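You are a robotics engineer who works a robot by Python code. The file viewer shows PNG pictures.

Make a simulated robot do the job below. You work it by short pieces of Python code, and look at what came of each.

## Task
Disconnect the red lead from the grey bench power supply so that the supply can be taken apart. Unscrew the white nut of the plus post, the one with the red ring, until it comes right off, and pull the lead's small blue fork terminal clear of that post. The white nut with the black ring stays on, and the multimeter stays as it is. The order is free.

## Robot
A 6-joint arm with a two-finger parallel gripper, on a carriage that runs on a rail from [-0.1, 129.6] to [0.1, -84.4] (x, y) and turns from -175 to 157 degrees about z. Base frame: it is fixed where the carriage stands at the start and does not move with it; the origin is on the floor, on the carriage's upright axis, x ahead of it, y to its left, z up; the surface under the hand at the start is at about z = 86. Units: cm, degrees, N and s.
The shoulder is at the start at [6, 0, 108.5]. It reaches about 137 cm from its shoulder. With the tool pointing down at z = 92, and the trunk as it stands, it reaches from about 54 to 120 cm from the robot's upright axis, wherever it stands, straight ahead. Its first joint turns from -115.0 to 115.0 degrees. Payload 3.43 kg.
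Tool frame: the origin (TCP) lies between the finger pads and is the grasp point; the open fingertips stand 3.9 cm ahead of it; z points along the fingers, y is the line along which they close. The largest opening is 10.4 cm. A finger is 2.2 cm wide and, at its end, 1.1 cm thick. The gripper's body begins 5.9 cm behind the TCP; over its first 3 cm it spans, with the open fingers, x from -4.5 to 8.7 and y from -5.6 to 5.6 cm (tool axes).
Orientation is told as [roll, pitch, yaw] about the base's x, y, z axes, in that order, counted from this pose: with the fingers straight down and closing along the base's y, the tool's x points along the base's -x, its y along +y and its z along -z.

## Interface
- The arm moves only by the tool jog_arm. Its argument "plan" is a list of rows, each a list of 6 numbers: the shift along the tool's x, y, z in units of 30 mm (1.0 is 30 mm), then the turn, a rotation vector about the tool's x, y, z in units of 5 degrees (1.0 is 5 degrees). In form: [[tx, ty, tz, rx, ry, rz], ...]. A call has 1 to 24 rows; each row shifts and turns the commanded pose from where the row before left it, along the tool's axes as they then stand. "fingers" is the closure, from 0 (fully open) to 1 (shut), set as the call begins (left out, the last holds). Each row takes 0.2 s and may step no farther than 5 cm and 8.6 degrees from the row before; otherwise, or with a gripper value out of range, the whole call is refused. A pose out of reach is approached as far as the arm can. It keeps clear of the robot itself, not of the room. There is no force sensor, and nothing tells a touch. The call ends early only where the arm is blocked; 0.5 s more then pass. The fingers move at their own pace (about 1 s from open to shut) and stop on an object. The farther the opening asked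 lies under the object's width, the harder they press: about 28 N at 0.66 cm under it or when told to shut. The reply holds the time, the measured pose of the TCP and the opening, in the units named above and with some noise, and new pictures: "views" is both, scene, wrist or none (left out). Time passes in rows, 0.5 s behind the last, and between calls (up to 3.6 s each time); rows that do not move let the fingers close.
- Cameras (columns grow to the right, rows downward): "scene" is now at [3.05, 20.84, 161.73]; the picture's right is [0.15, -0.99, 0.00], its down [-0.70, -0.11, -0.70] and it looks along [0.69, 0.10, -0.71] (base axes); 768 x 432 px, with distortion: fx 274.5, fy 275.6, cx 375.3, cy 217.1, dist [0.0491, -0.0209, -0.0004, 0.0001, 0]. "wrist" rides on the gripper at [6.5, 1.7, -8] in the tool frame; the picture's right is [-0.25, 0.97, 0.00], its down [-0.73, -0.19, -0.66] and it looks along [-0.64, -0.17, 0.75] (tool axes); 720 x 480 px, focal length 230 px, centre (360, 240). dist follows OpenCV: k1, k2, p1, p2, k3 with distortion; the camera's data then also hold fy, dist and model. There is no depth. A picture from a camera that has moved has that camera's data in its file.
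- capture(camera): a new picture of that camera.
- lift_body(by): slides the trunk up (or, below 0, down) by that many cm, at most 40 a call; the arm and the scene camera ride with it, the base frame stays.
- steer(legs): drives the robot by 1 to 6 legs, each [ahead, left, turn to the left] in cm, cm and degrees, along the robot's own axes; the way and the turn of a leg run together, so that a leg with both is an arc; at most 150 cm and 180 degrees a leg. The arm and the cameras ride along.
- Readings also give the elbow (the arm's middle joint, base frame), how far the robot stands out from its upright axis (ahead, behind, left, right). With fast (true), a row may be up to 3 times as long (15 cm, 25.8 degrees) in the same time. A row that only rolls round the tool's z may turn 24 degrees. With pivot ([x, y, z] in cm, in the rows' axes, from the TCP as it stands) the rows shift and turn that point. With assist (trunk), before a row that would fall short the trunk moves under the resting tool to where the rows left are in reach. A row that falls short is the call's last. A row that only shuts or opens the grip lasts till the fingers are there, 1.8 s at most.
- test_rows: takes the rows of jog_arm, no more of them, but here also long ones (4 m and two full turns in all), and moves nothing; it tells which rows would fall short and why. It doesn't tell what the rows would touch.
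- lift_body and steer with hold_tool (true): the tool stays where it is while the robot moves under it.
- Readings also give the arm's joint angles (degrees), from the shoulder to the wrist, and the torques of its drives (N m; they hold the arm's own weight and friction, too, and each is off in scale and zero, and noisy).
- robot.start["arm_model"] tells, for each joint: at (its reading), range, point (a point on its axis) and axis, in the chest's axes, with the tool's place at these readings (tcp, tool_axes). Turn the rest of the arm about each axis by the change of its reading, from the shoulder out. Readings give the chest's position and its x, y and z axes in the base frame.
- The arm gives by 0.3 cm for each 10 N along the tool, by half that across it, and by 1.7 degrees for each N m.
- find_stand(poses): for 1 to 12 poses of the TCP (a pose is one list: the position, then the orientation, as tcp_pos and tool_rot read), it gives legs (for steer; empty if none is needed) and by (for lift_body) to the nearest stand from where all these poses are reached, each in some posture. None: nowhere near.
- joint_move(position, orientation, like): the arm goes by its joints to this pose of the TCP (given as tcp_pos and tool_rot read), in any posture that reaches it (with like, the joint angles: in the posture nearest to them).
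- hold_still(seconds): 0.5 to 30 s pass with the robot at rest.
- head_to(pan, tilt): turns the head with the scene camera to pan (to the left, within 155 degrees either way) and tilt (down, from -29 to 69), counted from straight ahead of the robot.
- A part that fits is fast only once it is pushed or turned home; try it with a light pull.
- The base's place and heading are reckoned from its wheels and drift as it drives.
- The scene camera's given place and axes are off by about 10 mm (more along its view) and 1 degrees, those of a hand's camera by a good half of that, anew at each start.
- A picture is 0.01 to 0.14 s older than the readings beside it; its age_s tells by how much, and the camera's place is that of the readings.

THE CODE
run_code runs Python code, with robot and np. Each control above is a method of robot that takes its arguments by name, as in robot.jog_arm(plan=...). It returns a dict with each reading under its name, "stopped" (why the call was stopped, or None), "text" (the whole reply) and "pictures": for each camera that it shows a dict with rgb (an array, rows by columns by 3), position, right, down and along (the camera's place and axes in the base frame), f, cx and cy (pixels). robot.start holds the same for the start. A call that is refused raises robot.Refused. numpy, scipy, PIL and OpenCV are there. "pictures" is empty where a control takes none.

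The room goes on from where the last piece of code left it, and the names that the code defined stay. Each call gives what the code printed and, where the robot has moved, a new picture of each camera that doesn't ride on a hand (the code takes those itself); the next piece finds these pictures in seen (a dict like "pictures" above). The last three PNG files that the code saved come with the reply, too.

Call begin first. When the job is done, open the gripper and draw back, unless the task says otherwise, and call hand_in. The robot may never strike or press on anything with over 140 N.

Request:
begin()

```text
The code runs in /workdir/runs/start0.
clock: 0.0
tcp_pos: [64.44, 18.54, 125.28]
tool_rot: [0.0, -0.1, -0.1]
finger_gap: 10.4
joint angles: [-17.6, 16.0, 0.0, 115.1, 0.0, 48.9, 17.6]
joint torques: [-1.24, -32.84, -2.47, -10.29, -0.14, 0.29, -0.37]
elbow: [28.51, 6.83, 173.44]
trunk travel left (down, up): [-70.0, 29.0]
robot x, y, heading: [0.19, -0.2, -0.3]
stands out: [71.3, 27.7, 152.6, 107.4]
chest position: [0.04, -0.05, 108.55]
chest axes: [[1.0, 0.0, 0.0], [0.0, 1.0, 0.0], [0.0, 0.0, 1.0]]
head pan, tilt: [8.6, 45.4]
at 0 s; pictures: scene
```

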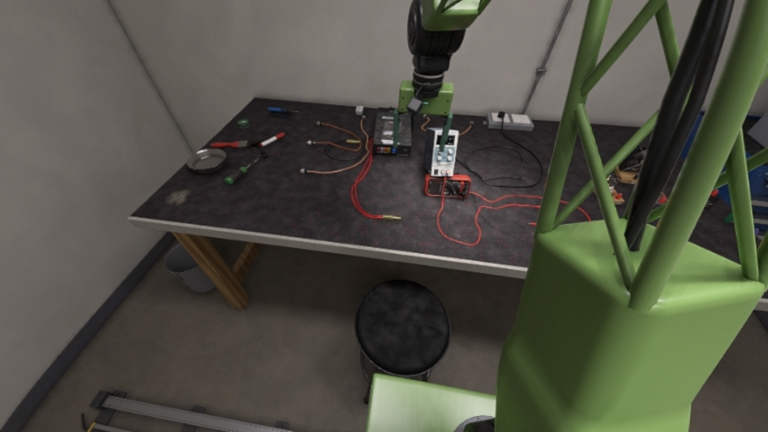

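```python
import numpy as np, cv2
from PIL import Image
print({k:v for k,v in robot.start.items() if k not in('pictures','text')})
r=robot.capture(camera='wrist')
print(r['text'])
p=r['pictures']['wrist']
print({k:v for k,v in p.items() if k!='rgb'})
Image.fromarray(p['rgb']).resize((1440,960),Image.LANCZOS).save('w.png')
s=robot.start['pictures']['scene']
print({k:v for k,v in s.items() if k!='rgb'})
Image.fromarray(s['rgb'][80:260,340:620]).resize((1400,900),Image.LANCZOS).save('s.png')
```

```text
{'stopped': None, 'clock': 0.0, 'tcp_pos': [64.44, 18.54, 125.28], 'tool_rot': [0.0, -0.1, -0.1], 'finger_gap': 10.4, 'joint angles': [-17.6, 16.0, 0.0, 115.1, 0.0, 48.9, 17.6], 'joint torques': [-1.24, -32.84, -2.47, -10.29, -0.14, 0.29, -0.37], 'elbow': [28.51, 6.83, 173.44], 'trunk travel left (down, up)': [-70.0, 29.0], 'robot x, y, heading': [0.19, -0.2, -0.3], 'stands out': [71.3, 27.7, 152.6, 107.4], 'chest position': [0.04, -0.05, 108.55], 'chest axes': [[1.0, 0.0, 0.0], [0.0, 1.0, 0.0], [0.0, 0.0, 1.0]], 'head pan, tilt': [8.6, 45.4], 'arm_model': {'at': [-17.6, 16.03, 0.0, 115.06, -0.01, 48.9, 17.6], 'range': [[-112.0, 112.0], [-18.0, 155.0], [0.0, 0.0], [2.0, 147.0], [-164.0, 164.0], [-115.0, 115.0], [-172.0, 172.0]], 'point': [[6.0, 0.0, -10.0], [6.0, 0.0, 0.0], [11.45, 1.73, 19.89], [28.42, 7.11, 65.03], [41.9, 11.39, 58.85], [64.37, 18.52, 38.29], [64.37, 18.52, 31.29]], 'axis': [[0.0, 0.0, -1.0], [-0.3024, 0.9532, 0.0], [0.0, 0.0, 0.0], [-0.3024, 0.9532, 0.0], [0.7183, 0.2279, -0.6574], [-0.3025, 0.9532, -0.0001], [0.0, -0.0001, -1.0]], 'slides': [False, False, False, False, False, False, False], 'tcp': [64.37, 18.51, 16.84], 'tool_axes': [[-1.0, -0.0001, 0.0], [-0.0001, 1.0, -0.0001], [0.0, -0.0001, -1.0]]}}
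taken
{'position': array([ 57.9 ,  20.2 , 133.39]), 'right': array([0.2523, 0.9676, 0.001 ]), 'down': array([ 0.7304, -0.1912,  0.6558]), 'along': array([ 0.6348, -0.1648, -0.755 ]), 'f': 229.9, 'cx': 360.0, 'cy': 240.0, 'age_s': 0.096}
{'position': array([  3.05,  20.84, 161.73]), 'right': array([ 0.1489, -0.9889,  0.    ]), 'down': array([-0.7044, -0.1061, -0.7018]), 'along': array([ 0.694 ,  0.1045, -0.7124]), 'f': 274.5, 'cx': 375.3, 'cy': 217.1, 'fy': 275.6, 'dist': array([ 0.0491, -0.0209, -0.0004,  0.0001,  0.    ]), 'model': 'radial', 'age_s': 0.066}
at 0 s; pictures: w.png, s.png
```

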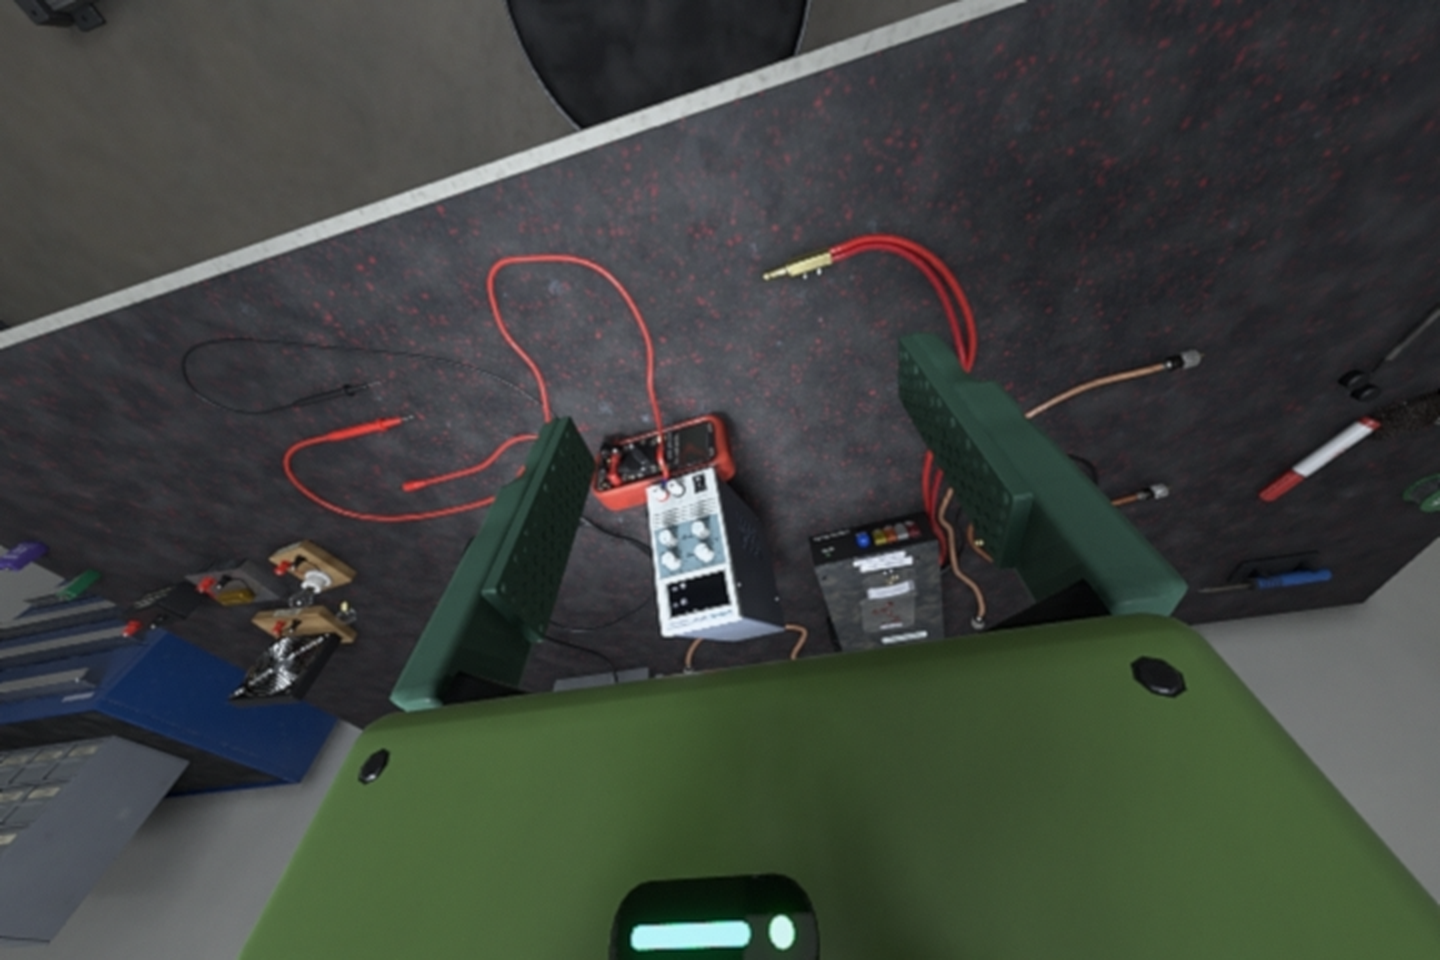

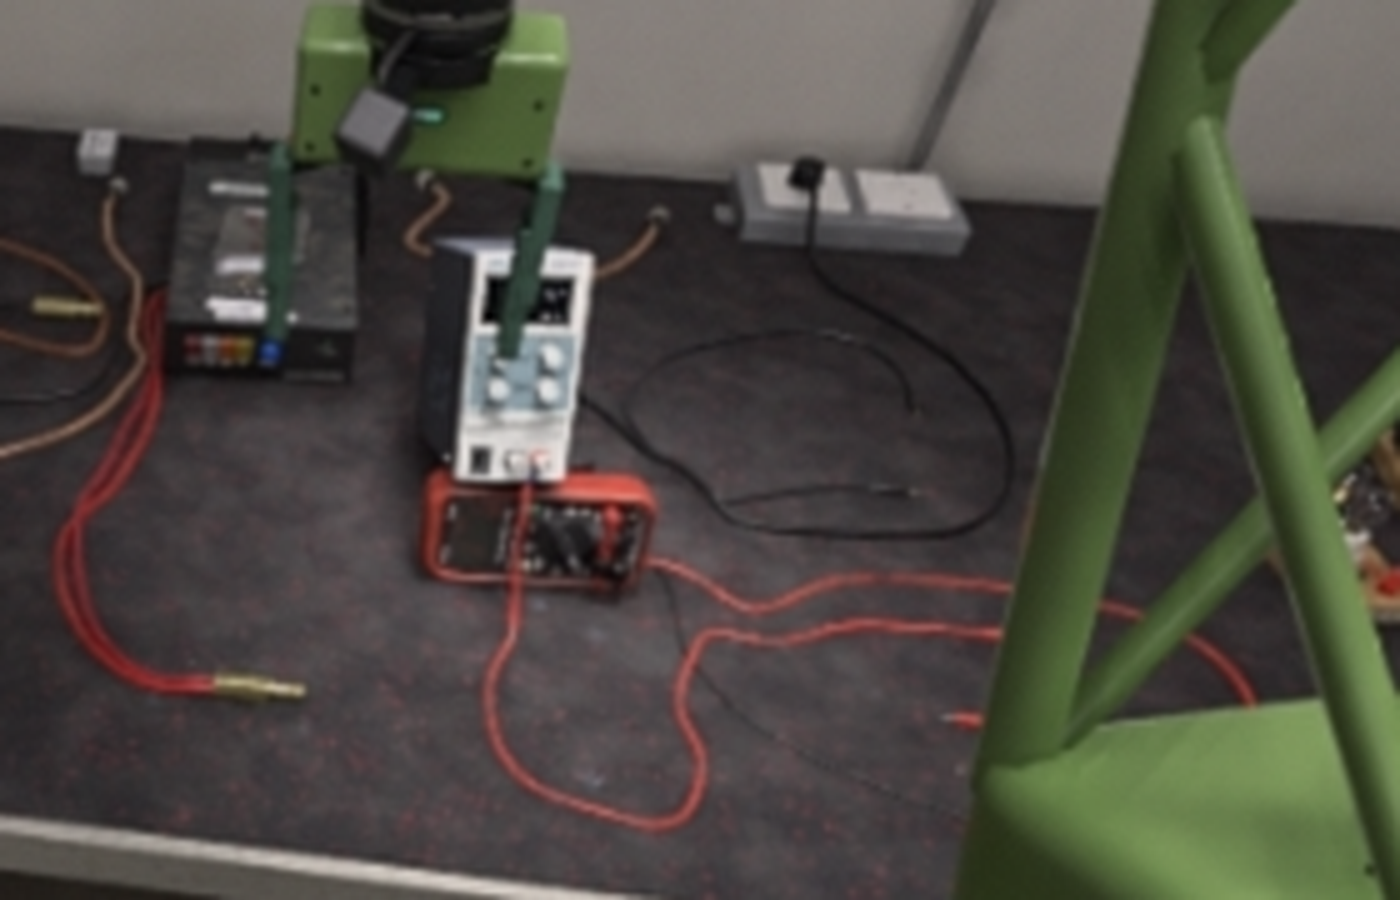

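```python
from scipy.spatial.transform import Rotation as Rot
import pickle
R0=np.diag([-1.,1,-1])
def rot2R(rpy): return Rot.from_euler('xyz',rpy,degrees=True).as_matrix()@R0
def R2rot(R): return Rot.from_matrix(R@R0).as_euler('xyz',degrees=True)
def ray(p,u,v):
    if 'dist' in p:
        K=np.array([[p['f'],0,p['cx']],[0,p['fy'],p['cy']],[0,0,1]])
        x,y=cv2.undistortPoints(np.array([[[u,v]]],float),K,np.array(p['dist']))[0,0]
    else: x,y=(u-p['cx'])/p['f'],(v-p['cy'])/p['f']
    d=x*np.array(p['right'])+y*np.array(p['down'])+np.array(p['along'])
    return np.array(p['position']),d/np.linalg.norm(d)
def proj(p,X):
    d=np.array(X,float)-p['position']
    z=d@p['along']
    return np.array([p['cx']+p['f']*(d@p['right'])/z,p['cy']+p['f']*(d@p['down'])/z]).T
def tri(rs):
    A=np.zeros((3,3));b=np.zeros(3)
    for o,d in rs:
        M=np.eye(3)-np.outer(d,d);A+=M;b+=M@o
    X=np.linalg.solve(A,b)
    return X,[round(float(np.linalg.norm(np.cross(X-o,d))),2) for o,d in rs]
def onz(p,u,v,z):
    o,d=ray(p,u,v);return o+d*(z-o[2])/d[2]
np.set_printoptions(precision=3,suppress=True)
w0=p;s0=s
for n,a,b in [('post',(538,460),(661,494)),('TL',(476,252),(738,622)),('TR',(594,254),(661,637)),('BL',(456,480),(714,469)),('BR',(565,480),(646,488)),('brass tip',(303,691),(765,276))]:
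    print(n,tri([ray(s0,340+a[0]/5,80+a[1]/5),ray(w0,b[0]/2,b[1]/2)]))
print(robot.start['text'])
```

```text
post (array([ 81.774,   8.526, 105.774]), [0.59, 0.59])
TL (array([ 77.314,  15.461, 122.066]), [1.08, 1.08])
TR (array([ 89.191,   6.856, 115.587]), [1.58, 1.58])
BL (array([ 81.121,  13.465, 104.359]), [0.22, 0.22])
BR (array([ 82.896,   6.364, 103.396]), [0.75, 0.75])
brass tip (array([70.885, 21.429, 92.901]), [0.66, 0.66])
clock: 0.0
tcp_pos: [64.44, 18.54, 125.28]
tool_rot: [0.0, -0.1, -0.1]
finger_gap: 10.4
joint angles: [-17.6, 16.0, 0.0, 115.1, 0.0, 48.9, 17.6]
joint torques: [-1.24, -32.84, -2.47, -10.29, -0.14, 0.29, -0.37]
elbow: [28.51, 6.83, 173.44]
trunk travel left (down, up): [-70.0, 29.0]
robot x, y, heading: [0.19, -0.2, -0.3]
stands out: [71.3, 27.7, 152.6, 107.4]
chest position: [0.04, -0.05, 108.55]
chest axes: [[1.0, 0.0, 0.0], [0.0, 1.0, 0.0], [0.0, 0.0, 1.0]]
head pan, tilt: [8.6, 45.4]
at 0 s; pictures: none, as the robot has not moved
```

```python
cur={}
def upd(r):
    if 'tcp_pos' in r:
        cur['p']=np.array(r['tcp_pos']);cur['R']=rot2R(r['tool_rot']);cur['r']=r
    return r
upd(robot.start)
def rows_to(p0,Ra,p1,Rb,step=2.5,ang=6):
    p0=np.array(p0,float);p1=np.array(p1,float)
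    rv=Rot.from_matrix(Ra.T@Rb).as_rotvec()
    n=int(max(1,np.ceil(np.linalg.norm(p1-p0)/step),np.ceil(np.degrees(np.linalg.norm(rv))/ang)))
    rows=[];R=Ra.copy()
    for i in range(n):
        rows.append(list(R.T@((p1-p0)/n)/3)+list(np.degrees(rv)/n/5))
        R=R@Rot.from_rotvec(rv/n).as_matrix()
    return [[float(x) for x in r] for r in rows]
def show(r):
    print('t',r['clock'],'p',r['tcp_pos'],'rot',r['tool_rot'],'gap',r['finger_gap'],'stop',r['stopped'],'\n  q',r['joint angles'],'tq',r['joint torques'])
def jog(rows,fingers=None,quiet=False,**kw):
    for i in range(0,len(rows),24):
        k=dict(kw)
        if fingers is not None:k['fingers']=fingers
        r=upd(robot.jog_arm(plan=rows[i:i+24],**k))
        if r['stopped']: break
    if not quiet or r['stopped']: show(r)
    return r
def goto(p,R=None,step=2.5,ang=6,fingers=None,quiet=False):
    if R is None:R=cur['R']
    return jog(rows_to(cur['p'],cur['R'],p,R,step,ang),fingers,quiet)
W={}
def cap(name,save=True,crop=None,sc=2):
    r=robot.capture(camera='wrist');p=r['pictures']['wrist'];p['tcp']=cur['p'].copy();p['R']=cur['R'].copy();W[name]=p
    if save: sv(p,name,crop,sc)
    return p
def sv(p,name,crop=None,sc=2):
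    im=Image.fromarray(p['rgb'])
    if crop: im=im.crop(crop)
    im.resize((int(im.width*sc),int(im.height*sc)),Image.BICUBIC).save(name+'.png')
goto([66,-2,127],rot2R([0,0,0]));cap('a1')
goto([72,-12,127],rot2R([0,0,45]));cap('a2')
```

```text
t 2.3 p [66.03, -2.06, 127.11] rot [0.1, -0.1, -0.1] gap 10.4 stop None 
  q [2.0, 14.3, 0.0, 115.2, 0.1, 50.5, -2.1] tq [-0.95, -30.18, -2.46, -10.38, -0.08, 0.3, -0.39]
t 4.4 p [72.02, -11.82, 126.98] rot [0.2, 0.3, 45.4] gap 10.4 stop None 
  q [10.2, 19.5, 0.0, 106.9, -0.2, 53.9, -55.3] tq [-1.08, -36.71, -2.63, -10.55, 0.41, 0.31, -0.33]
at 4 s; pictures: scene, a1.png, a2.png
```

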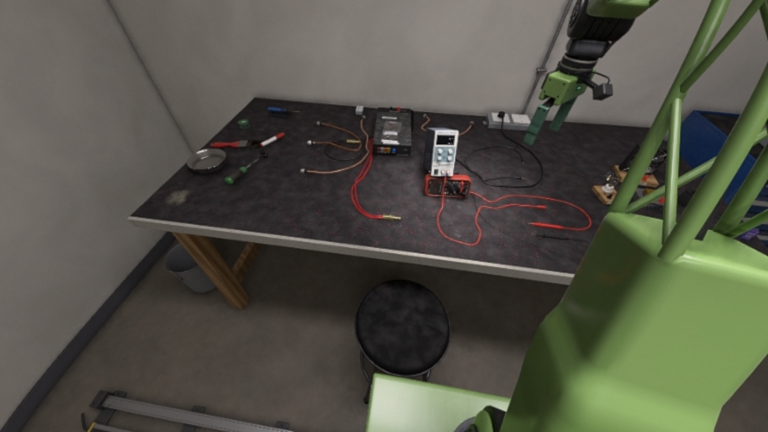

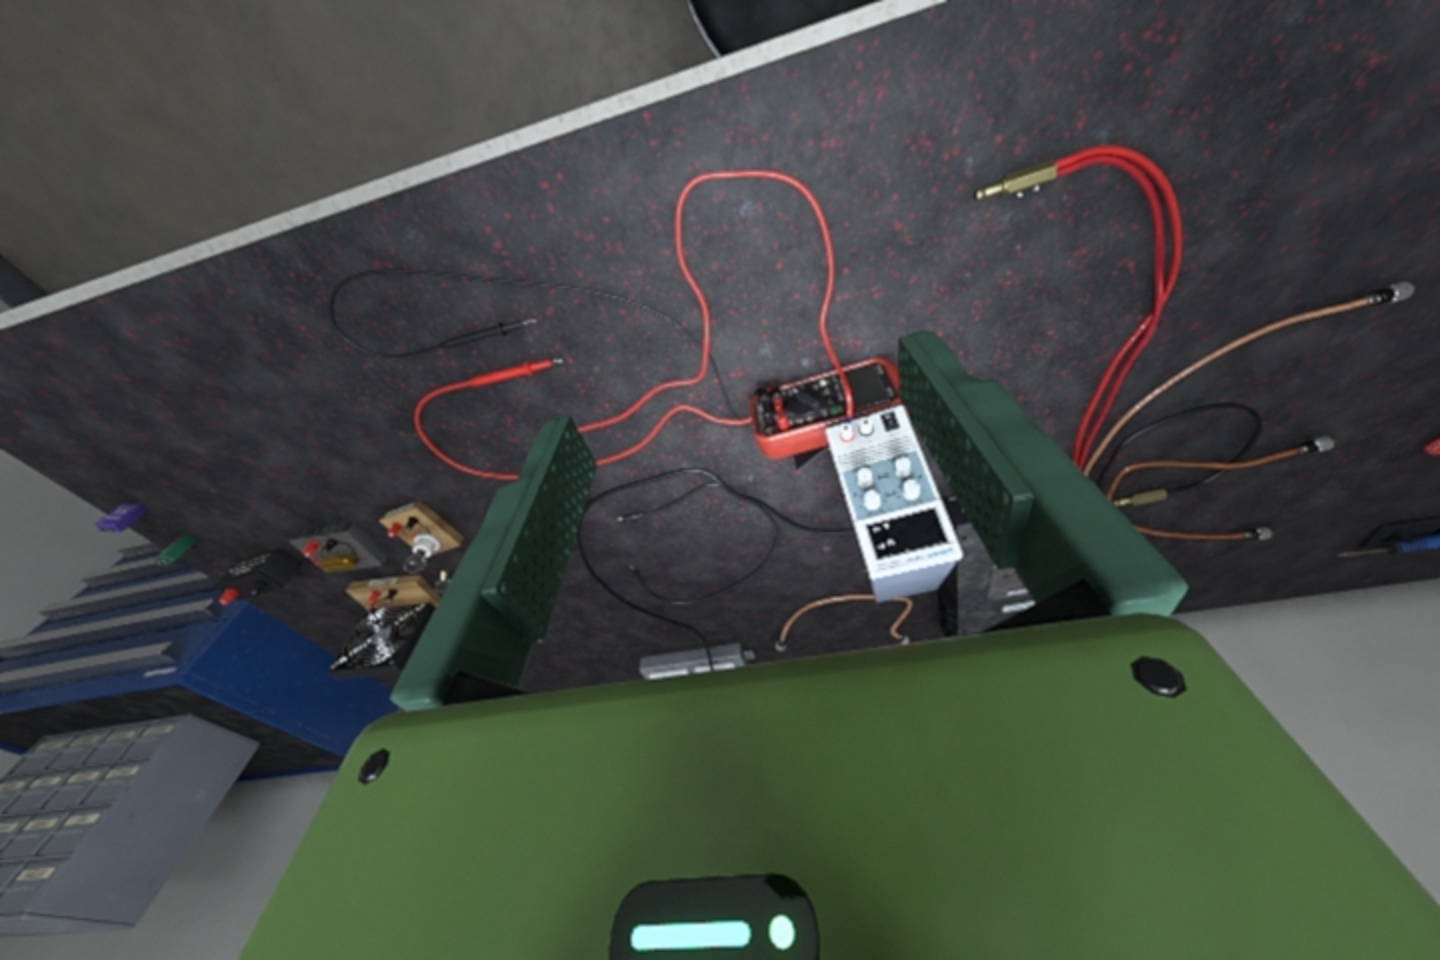

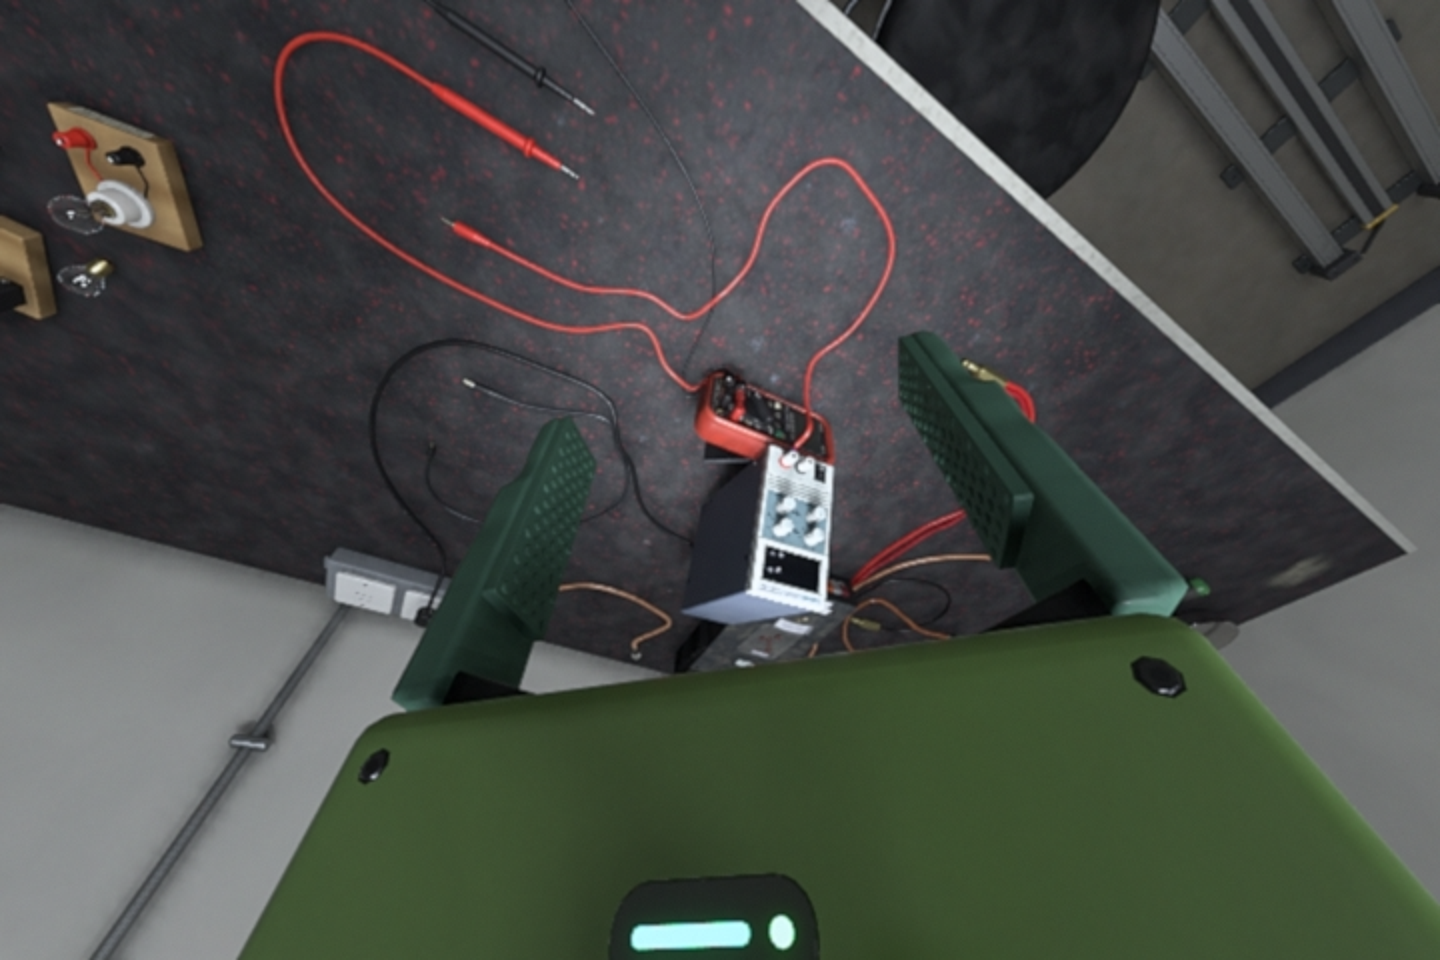

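```python
W['w0']=w0
def T(**k): 
    return tri([ray(W[n],v[0]/2,v[1]/2) for n,v in k.items()])
print('post',T(w0=(661,494),a1=(847,433),a2=(789,458)))
print('TL',T(w0=(738,622),a1=(962,556),a2=(829,609)))
print('TR',T(w0=(661,637),a1=(872,580),a2=(748,592)))
print('BL',T(w0=(714,469),a1=(904,405),a2=(834,462)))
print('BR',T(w0=(646,488),a1=(826,428),a2=(769,446)))
print('backTR',T(a1=(877,601),a2=(683,611)))
print('brass',T(w0=(765,276),a1=(977,195)))
print('probe',T(a1=(563,361),a2=(578,177)))
```

```text
post (array([88.185,  5.608, 97.62 ]), [0.27, 0.46, 0.33])
TL (array([ 93.484,  12.197, 110.468]), [0.46, 0.61, 0.45])
TR (array([ 95.165,   4.532, 110.167]), [0.16, 0.32, 0.21])
BL (array([87.566, 11.514, 95.683]), [0.4, 0.4, 0.56])
BR (array([88.564,  3.719, 95.903]), [0.15, 0.32, 0.21])
backTR (array([111.668,   6.231, 102.081]), [0.06, 0.06])
brass (array([73.482, 20.889, 85.086]), [0.09, 0.09])
probe (array([ 77.521, -22.458,  89.289]), [0.01, 0.01])
at 4 s; pictures: none, as the robot has not moved
```

```python
am=robot.start['arm_model']
from scipy.optimize import least_squares
def fk(q,chest=None,pts=False):
    if chest is None: chest=np.array(cur['r']['chest position'])
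    R=np.eye(3);t=np.zeros(3);P=[]
    for i in range(7):
        a=np.array(am['axis'][i]);pt=np.array(am['point'][i])
        P.append(R@pt+t+chest)
        if np.linalg.norm(a)<.5: continue
        Ri=Rot.from_rotvec(a/np.linalg.norm(a)*np.radians(q[i]-am['at'][i])).as_matrix()
        t=t+R@(pt-Ri@pt);R=R@Ri
    out=(R@np.array(am['tcp'])+t+chest,R@np.array(am['tool_axes']).T)
    return out+(np.array(P),) if pts else out
def ik(p,R,q0,chest=None):
    idx=[0,1,3,4,5,6]
    def f(x):
        q=np.zeros(7);q[idx]=x
        a,b=fk(q,chest)
        return np.r_[a-p,Rot.from_matrix(R.T@b).as_rotvec()*30]
    s=least_squares(f,np.array(q0,float)[idx]);q=np.zeros(7);q[idx]=s.x
    return q,round(s.cost,4)
print(fk(cur['r']['joint angles']),cur['p'],cur['R'])
up=np.array([93.484,12.197,110.468])+[95.165,4.532,110.167]-np.array([87.566,11.514,95.683])-[88.564,3.719,95.903];up/=np.linalg.norm(up)
lf=np.array([93.484,12.197,110.468])-[95.165,4.532,110.167]+np.array([87.566,11.514,95.683])-[88.564,3.719,95.903];lf-=up*(lf@up);lf/=np.linalg.norm(lf)
nin=np.cross(lf,up);print(up,lf,nin)
def Rface(a):
    # a=0: tool x to the face's right (camera on right), y along face vertical; a>0: about tool z
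    z=nin;x=-lf;y=np.cross(z,x)
    return np.c_[x,y,z]@Rot.from_euler('z',a,degrees=True).as_matrix()
print(Rface(0))
P0=np.array([88.185,5.608,97.62])
for dz in(-30,-15,0,15,25):
  for a in (0,180):
    print(dz,a,ik(P0-4*nin,Rface(a),[0,40,0,100,0,-20,-90 if a==0 else 90],np.array([0,0,108.5+dz])))
```

```text
(array([ 72.04 , -11.988, 127.021]), array([[-0.704, -0.71 , -0.006],
       [-0.71 ,  0.704, -0.002],
       [ 0.005,  0.003, -1.   ]])) [ 72.02 -11.82 126.98] [[-0.702 -0.712 -0.006]
 [-0.712  0.702 -0.001]
 [ 0.005  0.003 -1.   ]]
[0.395 0.047 0.917] [-0.164  0.986  0.02 ] [ 0.904  0.159 -0.398]
[[ 0.164 -0.395  0.904]
 [-0.986 -0.047  0.159]
 [-0.02  -0.917 -0.398]]
-30 0 (array([ -1.513,  19.951,   0.   , 123.211, -15.432, -30.425, -78.741]), np.float64(0.0))
-30 180 (array([ -1.514,  19.945,   0.   , 123.194, -15.441, -30.402, 101.271]), np.float64(0.0))
-15 0 (array([ -1.514,  31.591,   0.   , 129.764, -10.417, -48.18 , -85.141]), np.float64(0.0))
-15 180 (array([ -1.514,  31.58 ,   0.   , 129.751, -10.42 , -48.157,  94.865]), np.float64(0.0))
0 0 (array([ -1.514,  45.569,   0.   , 131.88 ,  -8.619, -64.058, -88.335]), np.float64(0.0))
0 180 (array([ -1.515,  45.555,   0.   , 131.872,  -8.62 , -64.036,  91.668]), np.float64(0.0))
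15 0 (array([ -1.514,  60.091,   0.   , 129.288,  -7.988, -75.864, -90.166]), np.float64(0.0))
15 180 (array([ -1.515,  60.076,   0.   , 129.284,  -7.988, -75.845,  89.837]), np.float64(0.0))
25 0 (array([ -1.514,  69.395,   0.   , 125.088,  -7.844, -80.919, -90.883]), np.float64(0.0))
25 180 (array([ -1.515,  69.379,   0.   , 125.088,  -7.843, -80.904,  89.119]), np.float64(0.0))
at 4 s; pictures: none, as the robot has not moved
```

```python
pp=P0-20*nin+np.array([0,0,3]);q,c=ik(pp,Rface(0),[0,40,0,130,0,-60,-90]);print(pp,q,c,R2rot(Rface(0)))
print(fk(q,pts=True)[2])
```

```text
[ 70.111   2.434 108.573] [  1.185  33.846   0.    148.917 -10.929 -69.292 -89.323] 0.0 [-66.564  -1.148  99.461]
[[  6.03   -0.05   98.55 ]
 [  6.03   -0.05  108.55 ]
 [ 17.557  -0.287 125.737]
 [ 48.31   -0.926 163.265]
 [ 52.232  -1.004 148.338]
 [ 50.723  -0.971 117.094]
 [ 57.049   0.141 114.311]]
at 4 s; pictures: none, as the robot has not moved
```

```python
pp=np.array([73,-4,128.]);q,c=ik(pp,Rface(0),[0,40,0,130,0,-60,-90]);print(q,c)
r=upd(robot.joint_move(position=list(pp),orientation=list(R2rot(Rface(0))),like=list(q)));show(r)
cap('b0')
```

```text
[  8.793  14.235   0.    136.282 -27.744 -39.318 -74.296] 0.0
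t 8.4 p [73.01, -3.92, 128.04] rot [-66.5, -1.4, 99.4] gap 10.4 stop None 
  q [8.8, 14.2, 0.0, 136.2, -28.0, -39.2, -73.9] tq [-0.66, -28.09, -2.61, -8.36, 0.01, -1.05, -0.31]
at 8 s; pictures: scene, b0.png
```

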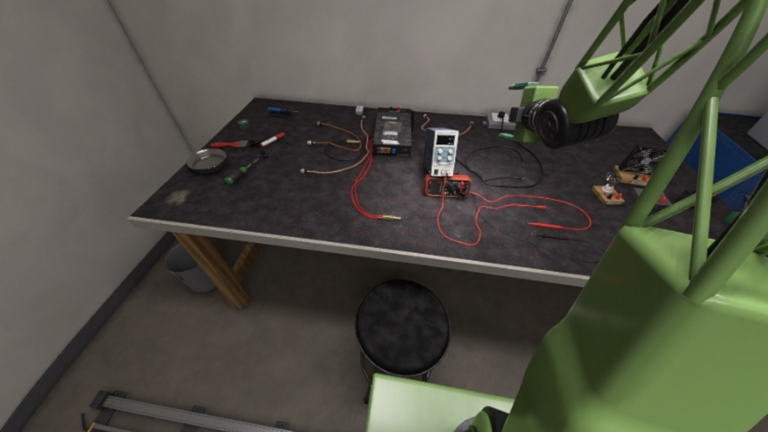

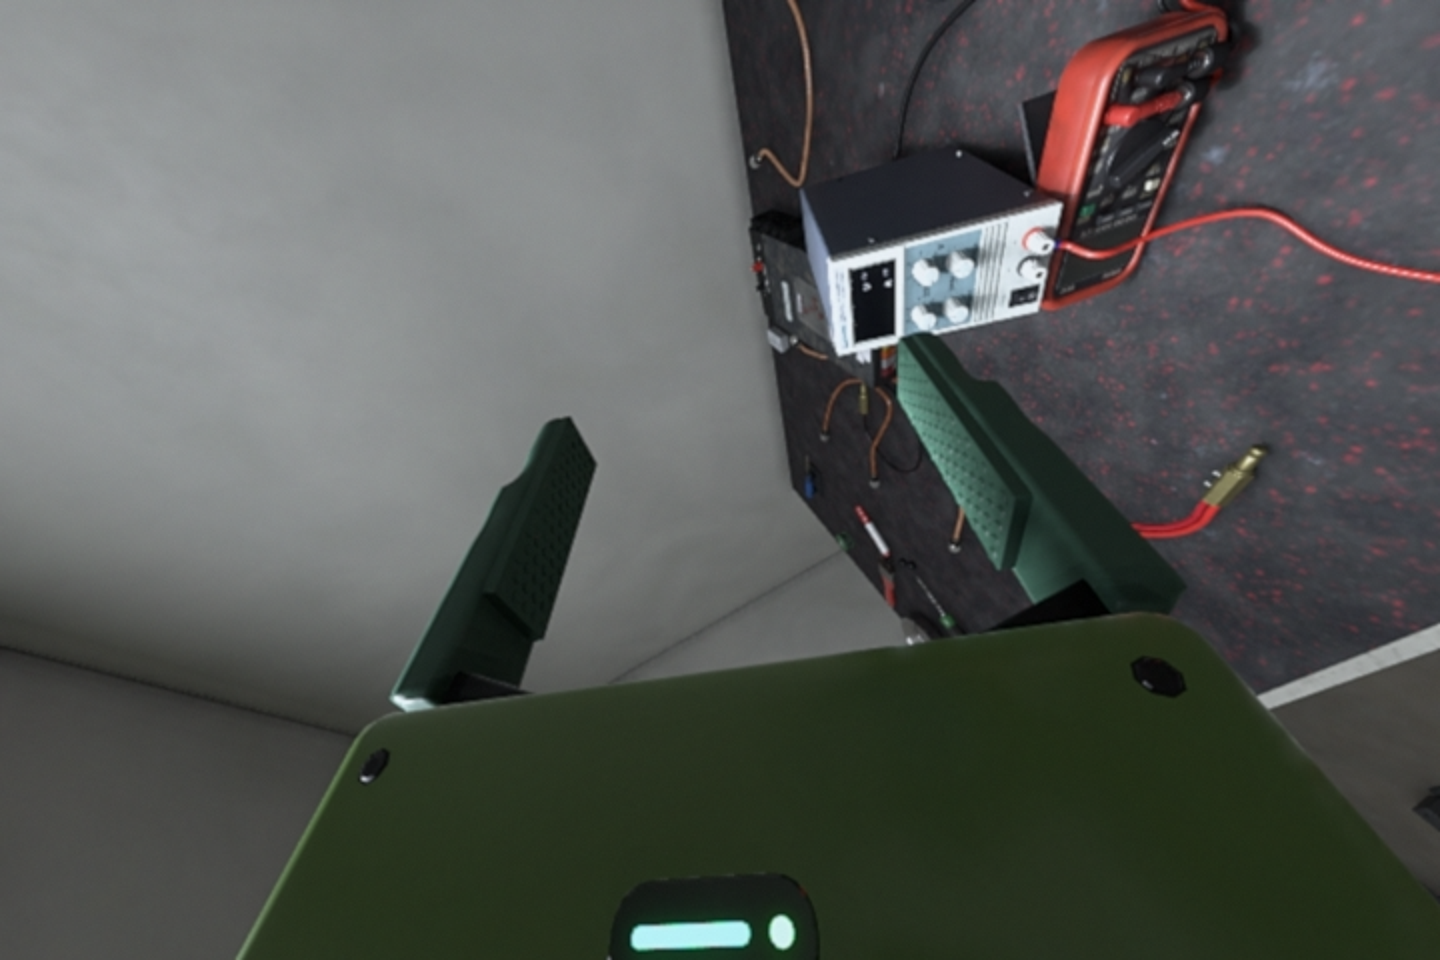

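```python
goto(P0-11*nin+5*up,Rface(0));cap('b1')
```

```text
t 10.8 p [80.04, 3.91, 106.56] rot [-66.5, -0.9, 99.4] gap 10.4 stop None 
  q [-0.6, 37.6, 0.0, 136.9, -9.6, -61.1, -88.0] tq [-1.83, -44.57, -2.59, -2.04, -0.11, -1.02, -0.4]
at 11 s; pictures: scene, b1.png
```

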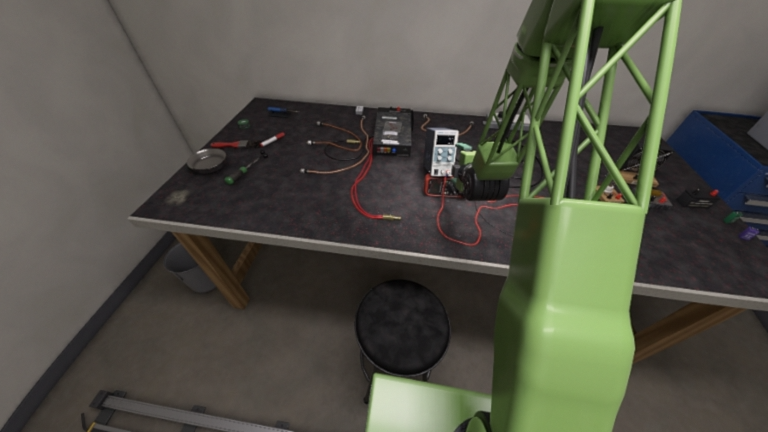

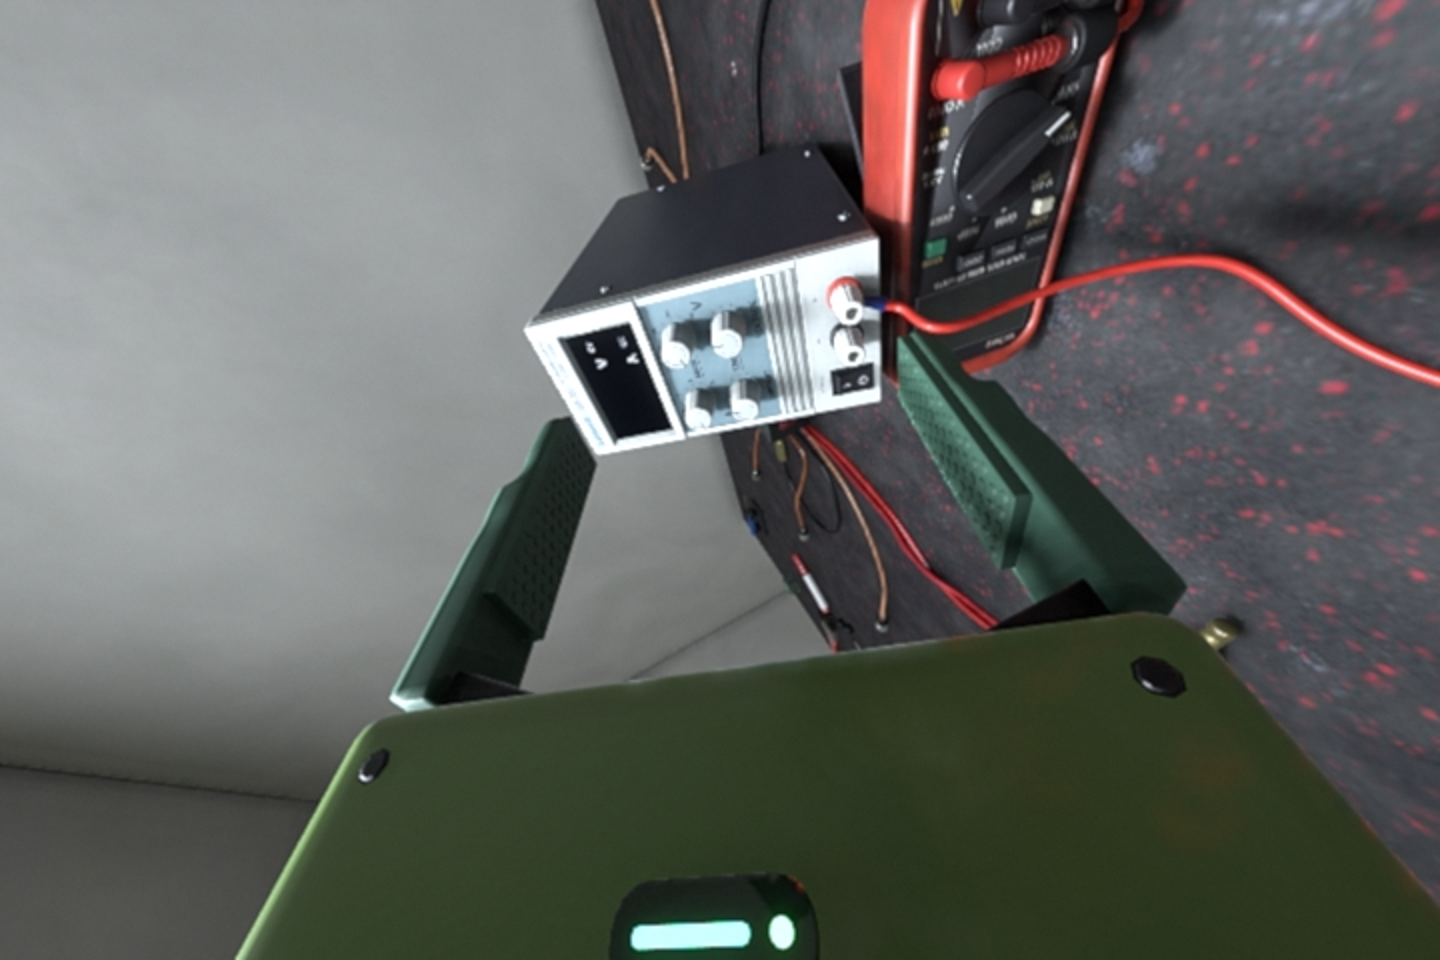

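```python
def cap(name,save=False,crop=None,sc=2,n=4):
    ps=[robot.capture(camera='wrist')['pictures']['wrist'] for _ in range(n)]
    p=dict(ps[0]);p['rgb']=np.mean([x['rgb'].astype(float) for x in ps],0).round().astype(np.uint8)
    for k in('position','right','down','along'): p[k]=np.mean([x[k] for x in ps],0)
    p['sd']=np.std([x['position'] for x in ps],0)
    p['tcp']=cur['p'].copy();p['R']=cur['R'].copy();p['q']=cur['r']['joint angles'];W[name]=p
    if save: sv(p,name,crop,sc)
    return p
def zoom(names,X,half=60,sc=6,fn='z',cols=2):
    ims=[]
    for n in names:
        u,v=proj(W[n],X).round().astype(int);W[n]['o']=(u-half,v-half)
        ims.append(Image.fromarray(W[n]['rgb']).crop((u-half,v-half,u+half,v+half)).resize((2*half*sc,)*2,Image.BICUBIC))
        print(n,'origin',u-half,v-half)
    s=2*half*sc;c=min(cols,len(ims));out=Image.new('RGB',(s*c,s*((len(ims)+c-1)//c)))
    for i,im in enumerate(ims): out.paste(im,(s*(i%c),s*(i//c)))
    out.save(fn+'.png')
goto(P0-9*nin+4*up,Rface(0),fingers=0.6);p=cap('c0');print(p['sd'])
goto(P0-9*nin+4*up,Rface(-60),ang=8);cap('c1')
zoom(['c0','c1'],P0)
sv(W['c1'],'c1')
```

```text
t 11.9 p [81.79, 4.3, 104.7] rot [-66.4, -0.9, 99.5] gap 4.16 stop None 
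  q [-1.0, 39.6, 0.0, 135.2, -9.2, -61.4, -88.1] tq [-1.33, -48.34, -2.63, -2.14, -0.04, -1.19, -0.37]
[0. 0. 0.]
t 13.9 p [81.68, 4.48, 104.9] rot [-50.3, 51.8, 133.2] gap 4.16 stop None 
  q [-1.0, 39.5, 0.0, 135.2, -9.5, -61.5, -147.8] tq [-1.14, -47.76, -2.64, -2.22, -0.21, -1.14, -0.36]
c0 origin 356 87
c1 origin 335 135
at 14 s; pictures: scene, z.png, c1.png
```

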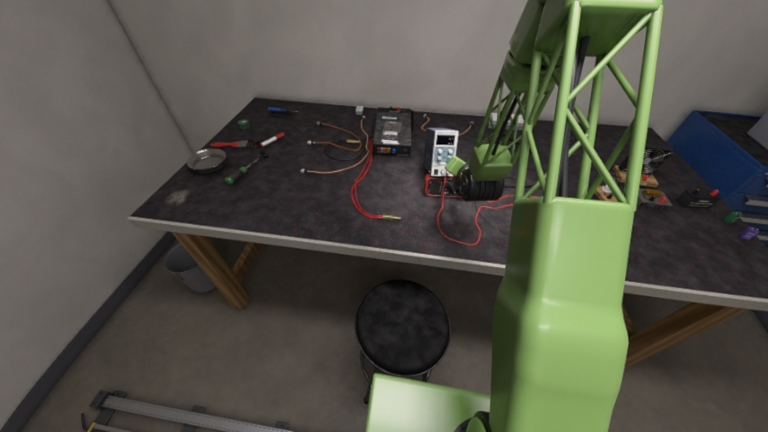

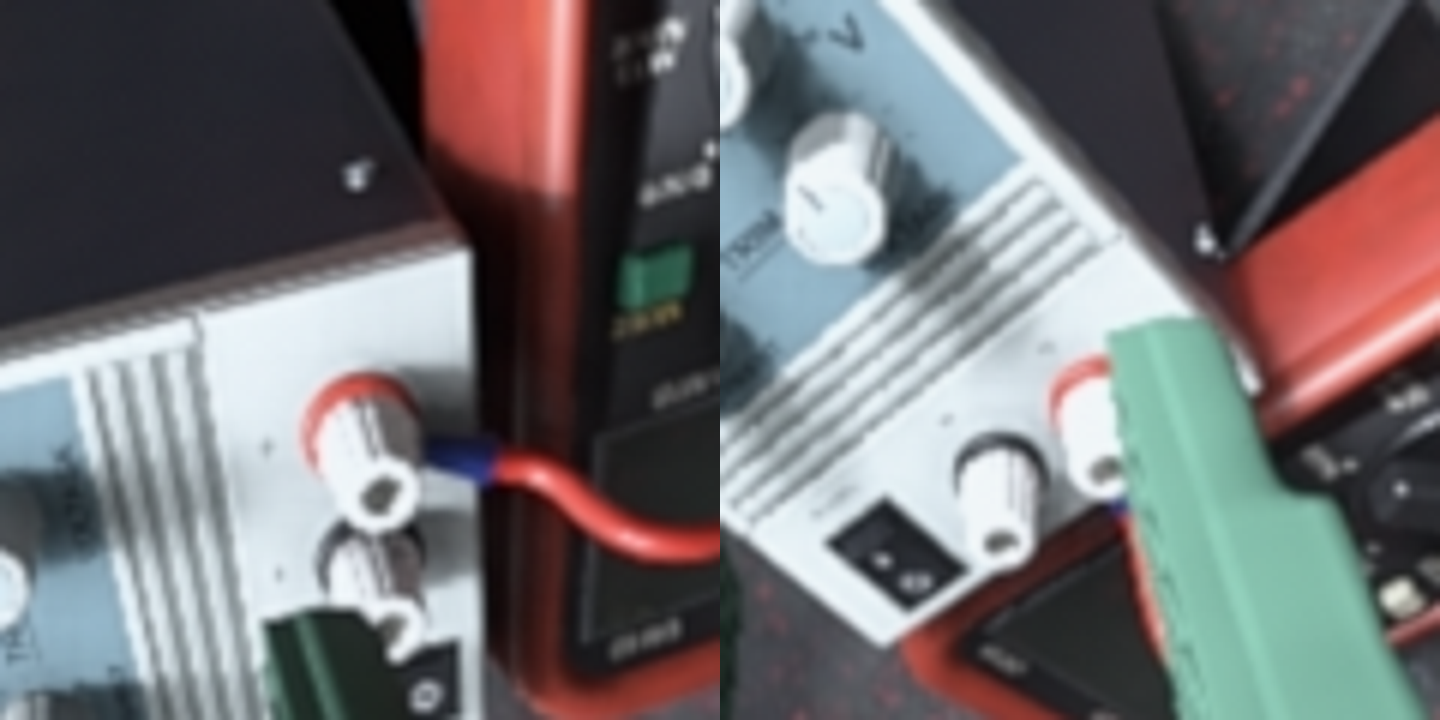

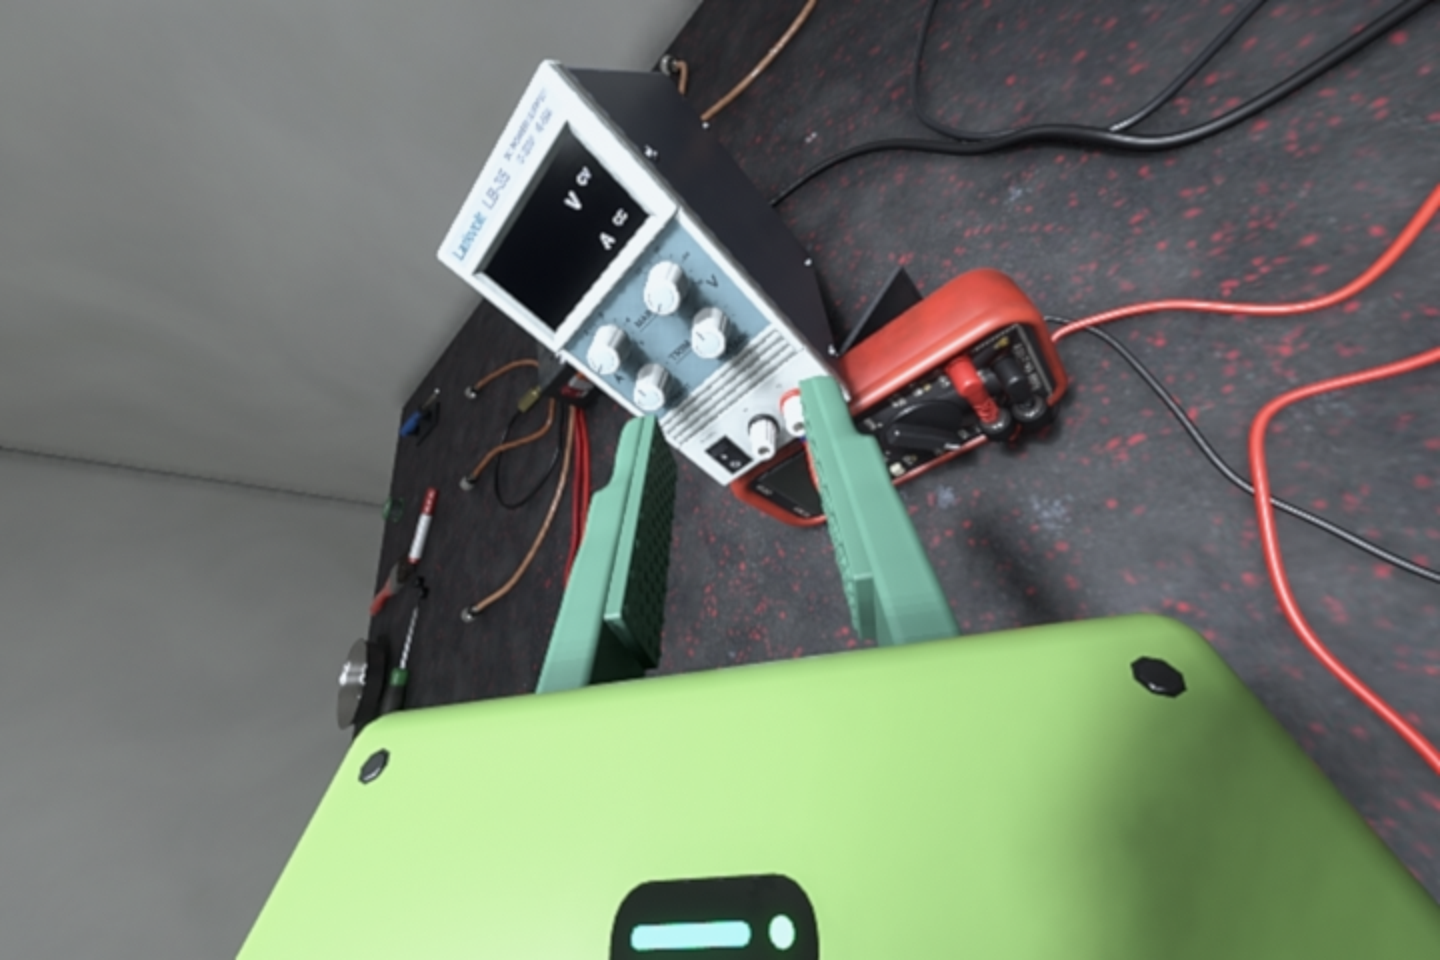

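```python
import time
def meas(n=5,pics=False):
    P=[];Rs=[];Q=[];G=[];ps=[];TQ=[]
    for i in range(n):
        r=robot.hold_still(seconds=0.5);P.append(r['tcp_pos']);Rs.append(rot2R(r['tool_rot']));Q.append(r['joint angles']);G.append(r['finger_gap']);TQ.append(r['joint torques'])
        if pics and i<pics: ps.append(robot.capture(camera='wrist')['pictures']['wrist'])
    cur['p']=np.mean(P,0);cur['R']=Rot.from_matrix(Rs).mean().as_matrix();cur['r']=r;cur['q']=np.mean(Q,0);cur['gap']=np.mean(G);cur['tq']=np.mean(TQ,0)
    cur['sd']=(np.std(P,0),np.degrees(Rot.from_matrix([cur['R'].T@x for x in Rs]).as_rotvec().std(0)),np.std(Q,0))
    return ps
r=robot.hold_still(seconds=.5);upd(r);p=robot.capture(camera='wrist')['pictures']['wrist']
camT=cur['R'].T@(p['position']-cur['p']);camR=cur['R'].T@np.c_[p['right'],p['down'],p['along']]
print(camT,camR)
camT0=camT.copy();camR0=Rot.from_matrix(camR).as_matrix();camR=camR0.copy()
def setcam(p):
    p['position']=p['tcp']+p['R']@camT;M=p['R']@camR;p['right'],p['down'],p['along']=M.T
def cap(name,save=False,crop=None,sc=2,n=5,pics=2):
    ps=meas(n,pics)
    p=dict(ps[0]);p['rgb']=np.mean([x['rgb'].astype(float) for x in ps],0).round().astype(np.uint8)
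    p['tcp']=cur['p'].copy();p['R']=cur['R'].copy();p['q']=cur['q'];p['gap']=cur['gap'];setcam(p);W[name]=p
    if save: sv(p,name,crop,sc)
    return p
t=time.time()
jog([[0]*6],fingers=0.0,quiet=True)
cap('d0');print(cur['sd'],time.time()-t)
for i,a in enumerate([-20,25,150,190,235]):
    if a==150: goto(P0-10*nin+5*up,Rface(90),ang=8,quiet=True)
    goto(P0-9*nin+3.5*up,Rface(a),ang=8);cap('d%d'%(i+1))
zoom(['d%d'%i for i in range(6)],P0+[0,0,0],half=50,sc=5,cols=3)
print(time.time()-t)
```

```text
[ 6.713  1.788 -7.893] [[-0.254 -0.729 -0.635]
 [ 0.967 -0.191 -0.168]
 [ 0.002 -0.657  0.754]]
(array([0.   , 0.   , 0.004]), array([0., 0., 0.]), array([0., 0., 0., 0., 0., 0., 0.])) 3.3272993564605713
t 19.4 p [81.35, 4.41, 104.53] rot [-65.7, 17.3, 107.2] gap 10.35 stop None 
  q [-1.0, 40.0, 0.0, 135.8, -9.1, -62.7, -108.0] tq [-0.76, -48.15, -2.27, -1.72, -0.03, -1.12, -0.32]
t 23.6 p [81.65, 4.32, 104.35] rot [-64.1, -24.2, 88.9] gap 10.35 stop None 
  q [-0.9, 40.0, 0.0, 135.5, -9.5, -62.2, -62.7] tq [-0.41, -47.88, -2.8, -1.88, -0.11, -1.08, -0.37]
t 30.3 p [81.43, 4.28, 104.34] rot [63.5, -26.6, -68.1] gap 10.35 stop None 
  q [-1.2, 39.9, 0.0, 135.6, -8.5, -62.1, 61.6] tq [-1.78, -48.7, -2.73, -1.84, -0.1, -1.1, -0.5]
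t 34.4 p [81.51, 4.42, 104.52] rot [65.9, 10.7, -84.6] gap 10.35 stop None 
  q [-0.9, 39.8, 0.0, 135.5, -9.6, -61.7, 102.5] tq [-1.33, -48.14, -2.72, -1.8, -0.05, -1.07, -0.48]
t 38.5 p [81.42, 4.28, 104.39] rot [52.5, 49.9, -110.7] gap 10.35 stop None 
  q [-0.9, 40.0, 0.0, 135.7, -9.2, -62.6, 147.0] tq [-1.04, -47.96, -2.43, -1.75, -0.01, -1.09, -0.38]
d0 origin 346 145
d1 origin 357 116
d2 origin 351 81
d3 origin 265 98
d4 origin 270 132
d5 origin 294 150
24.032710313796997
at 41 s; pictures: scene, z.png
```

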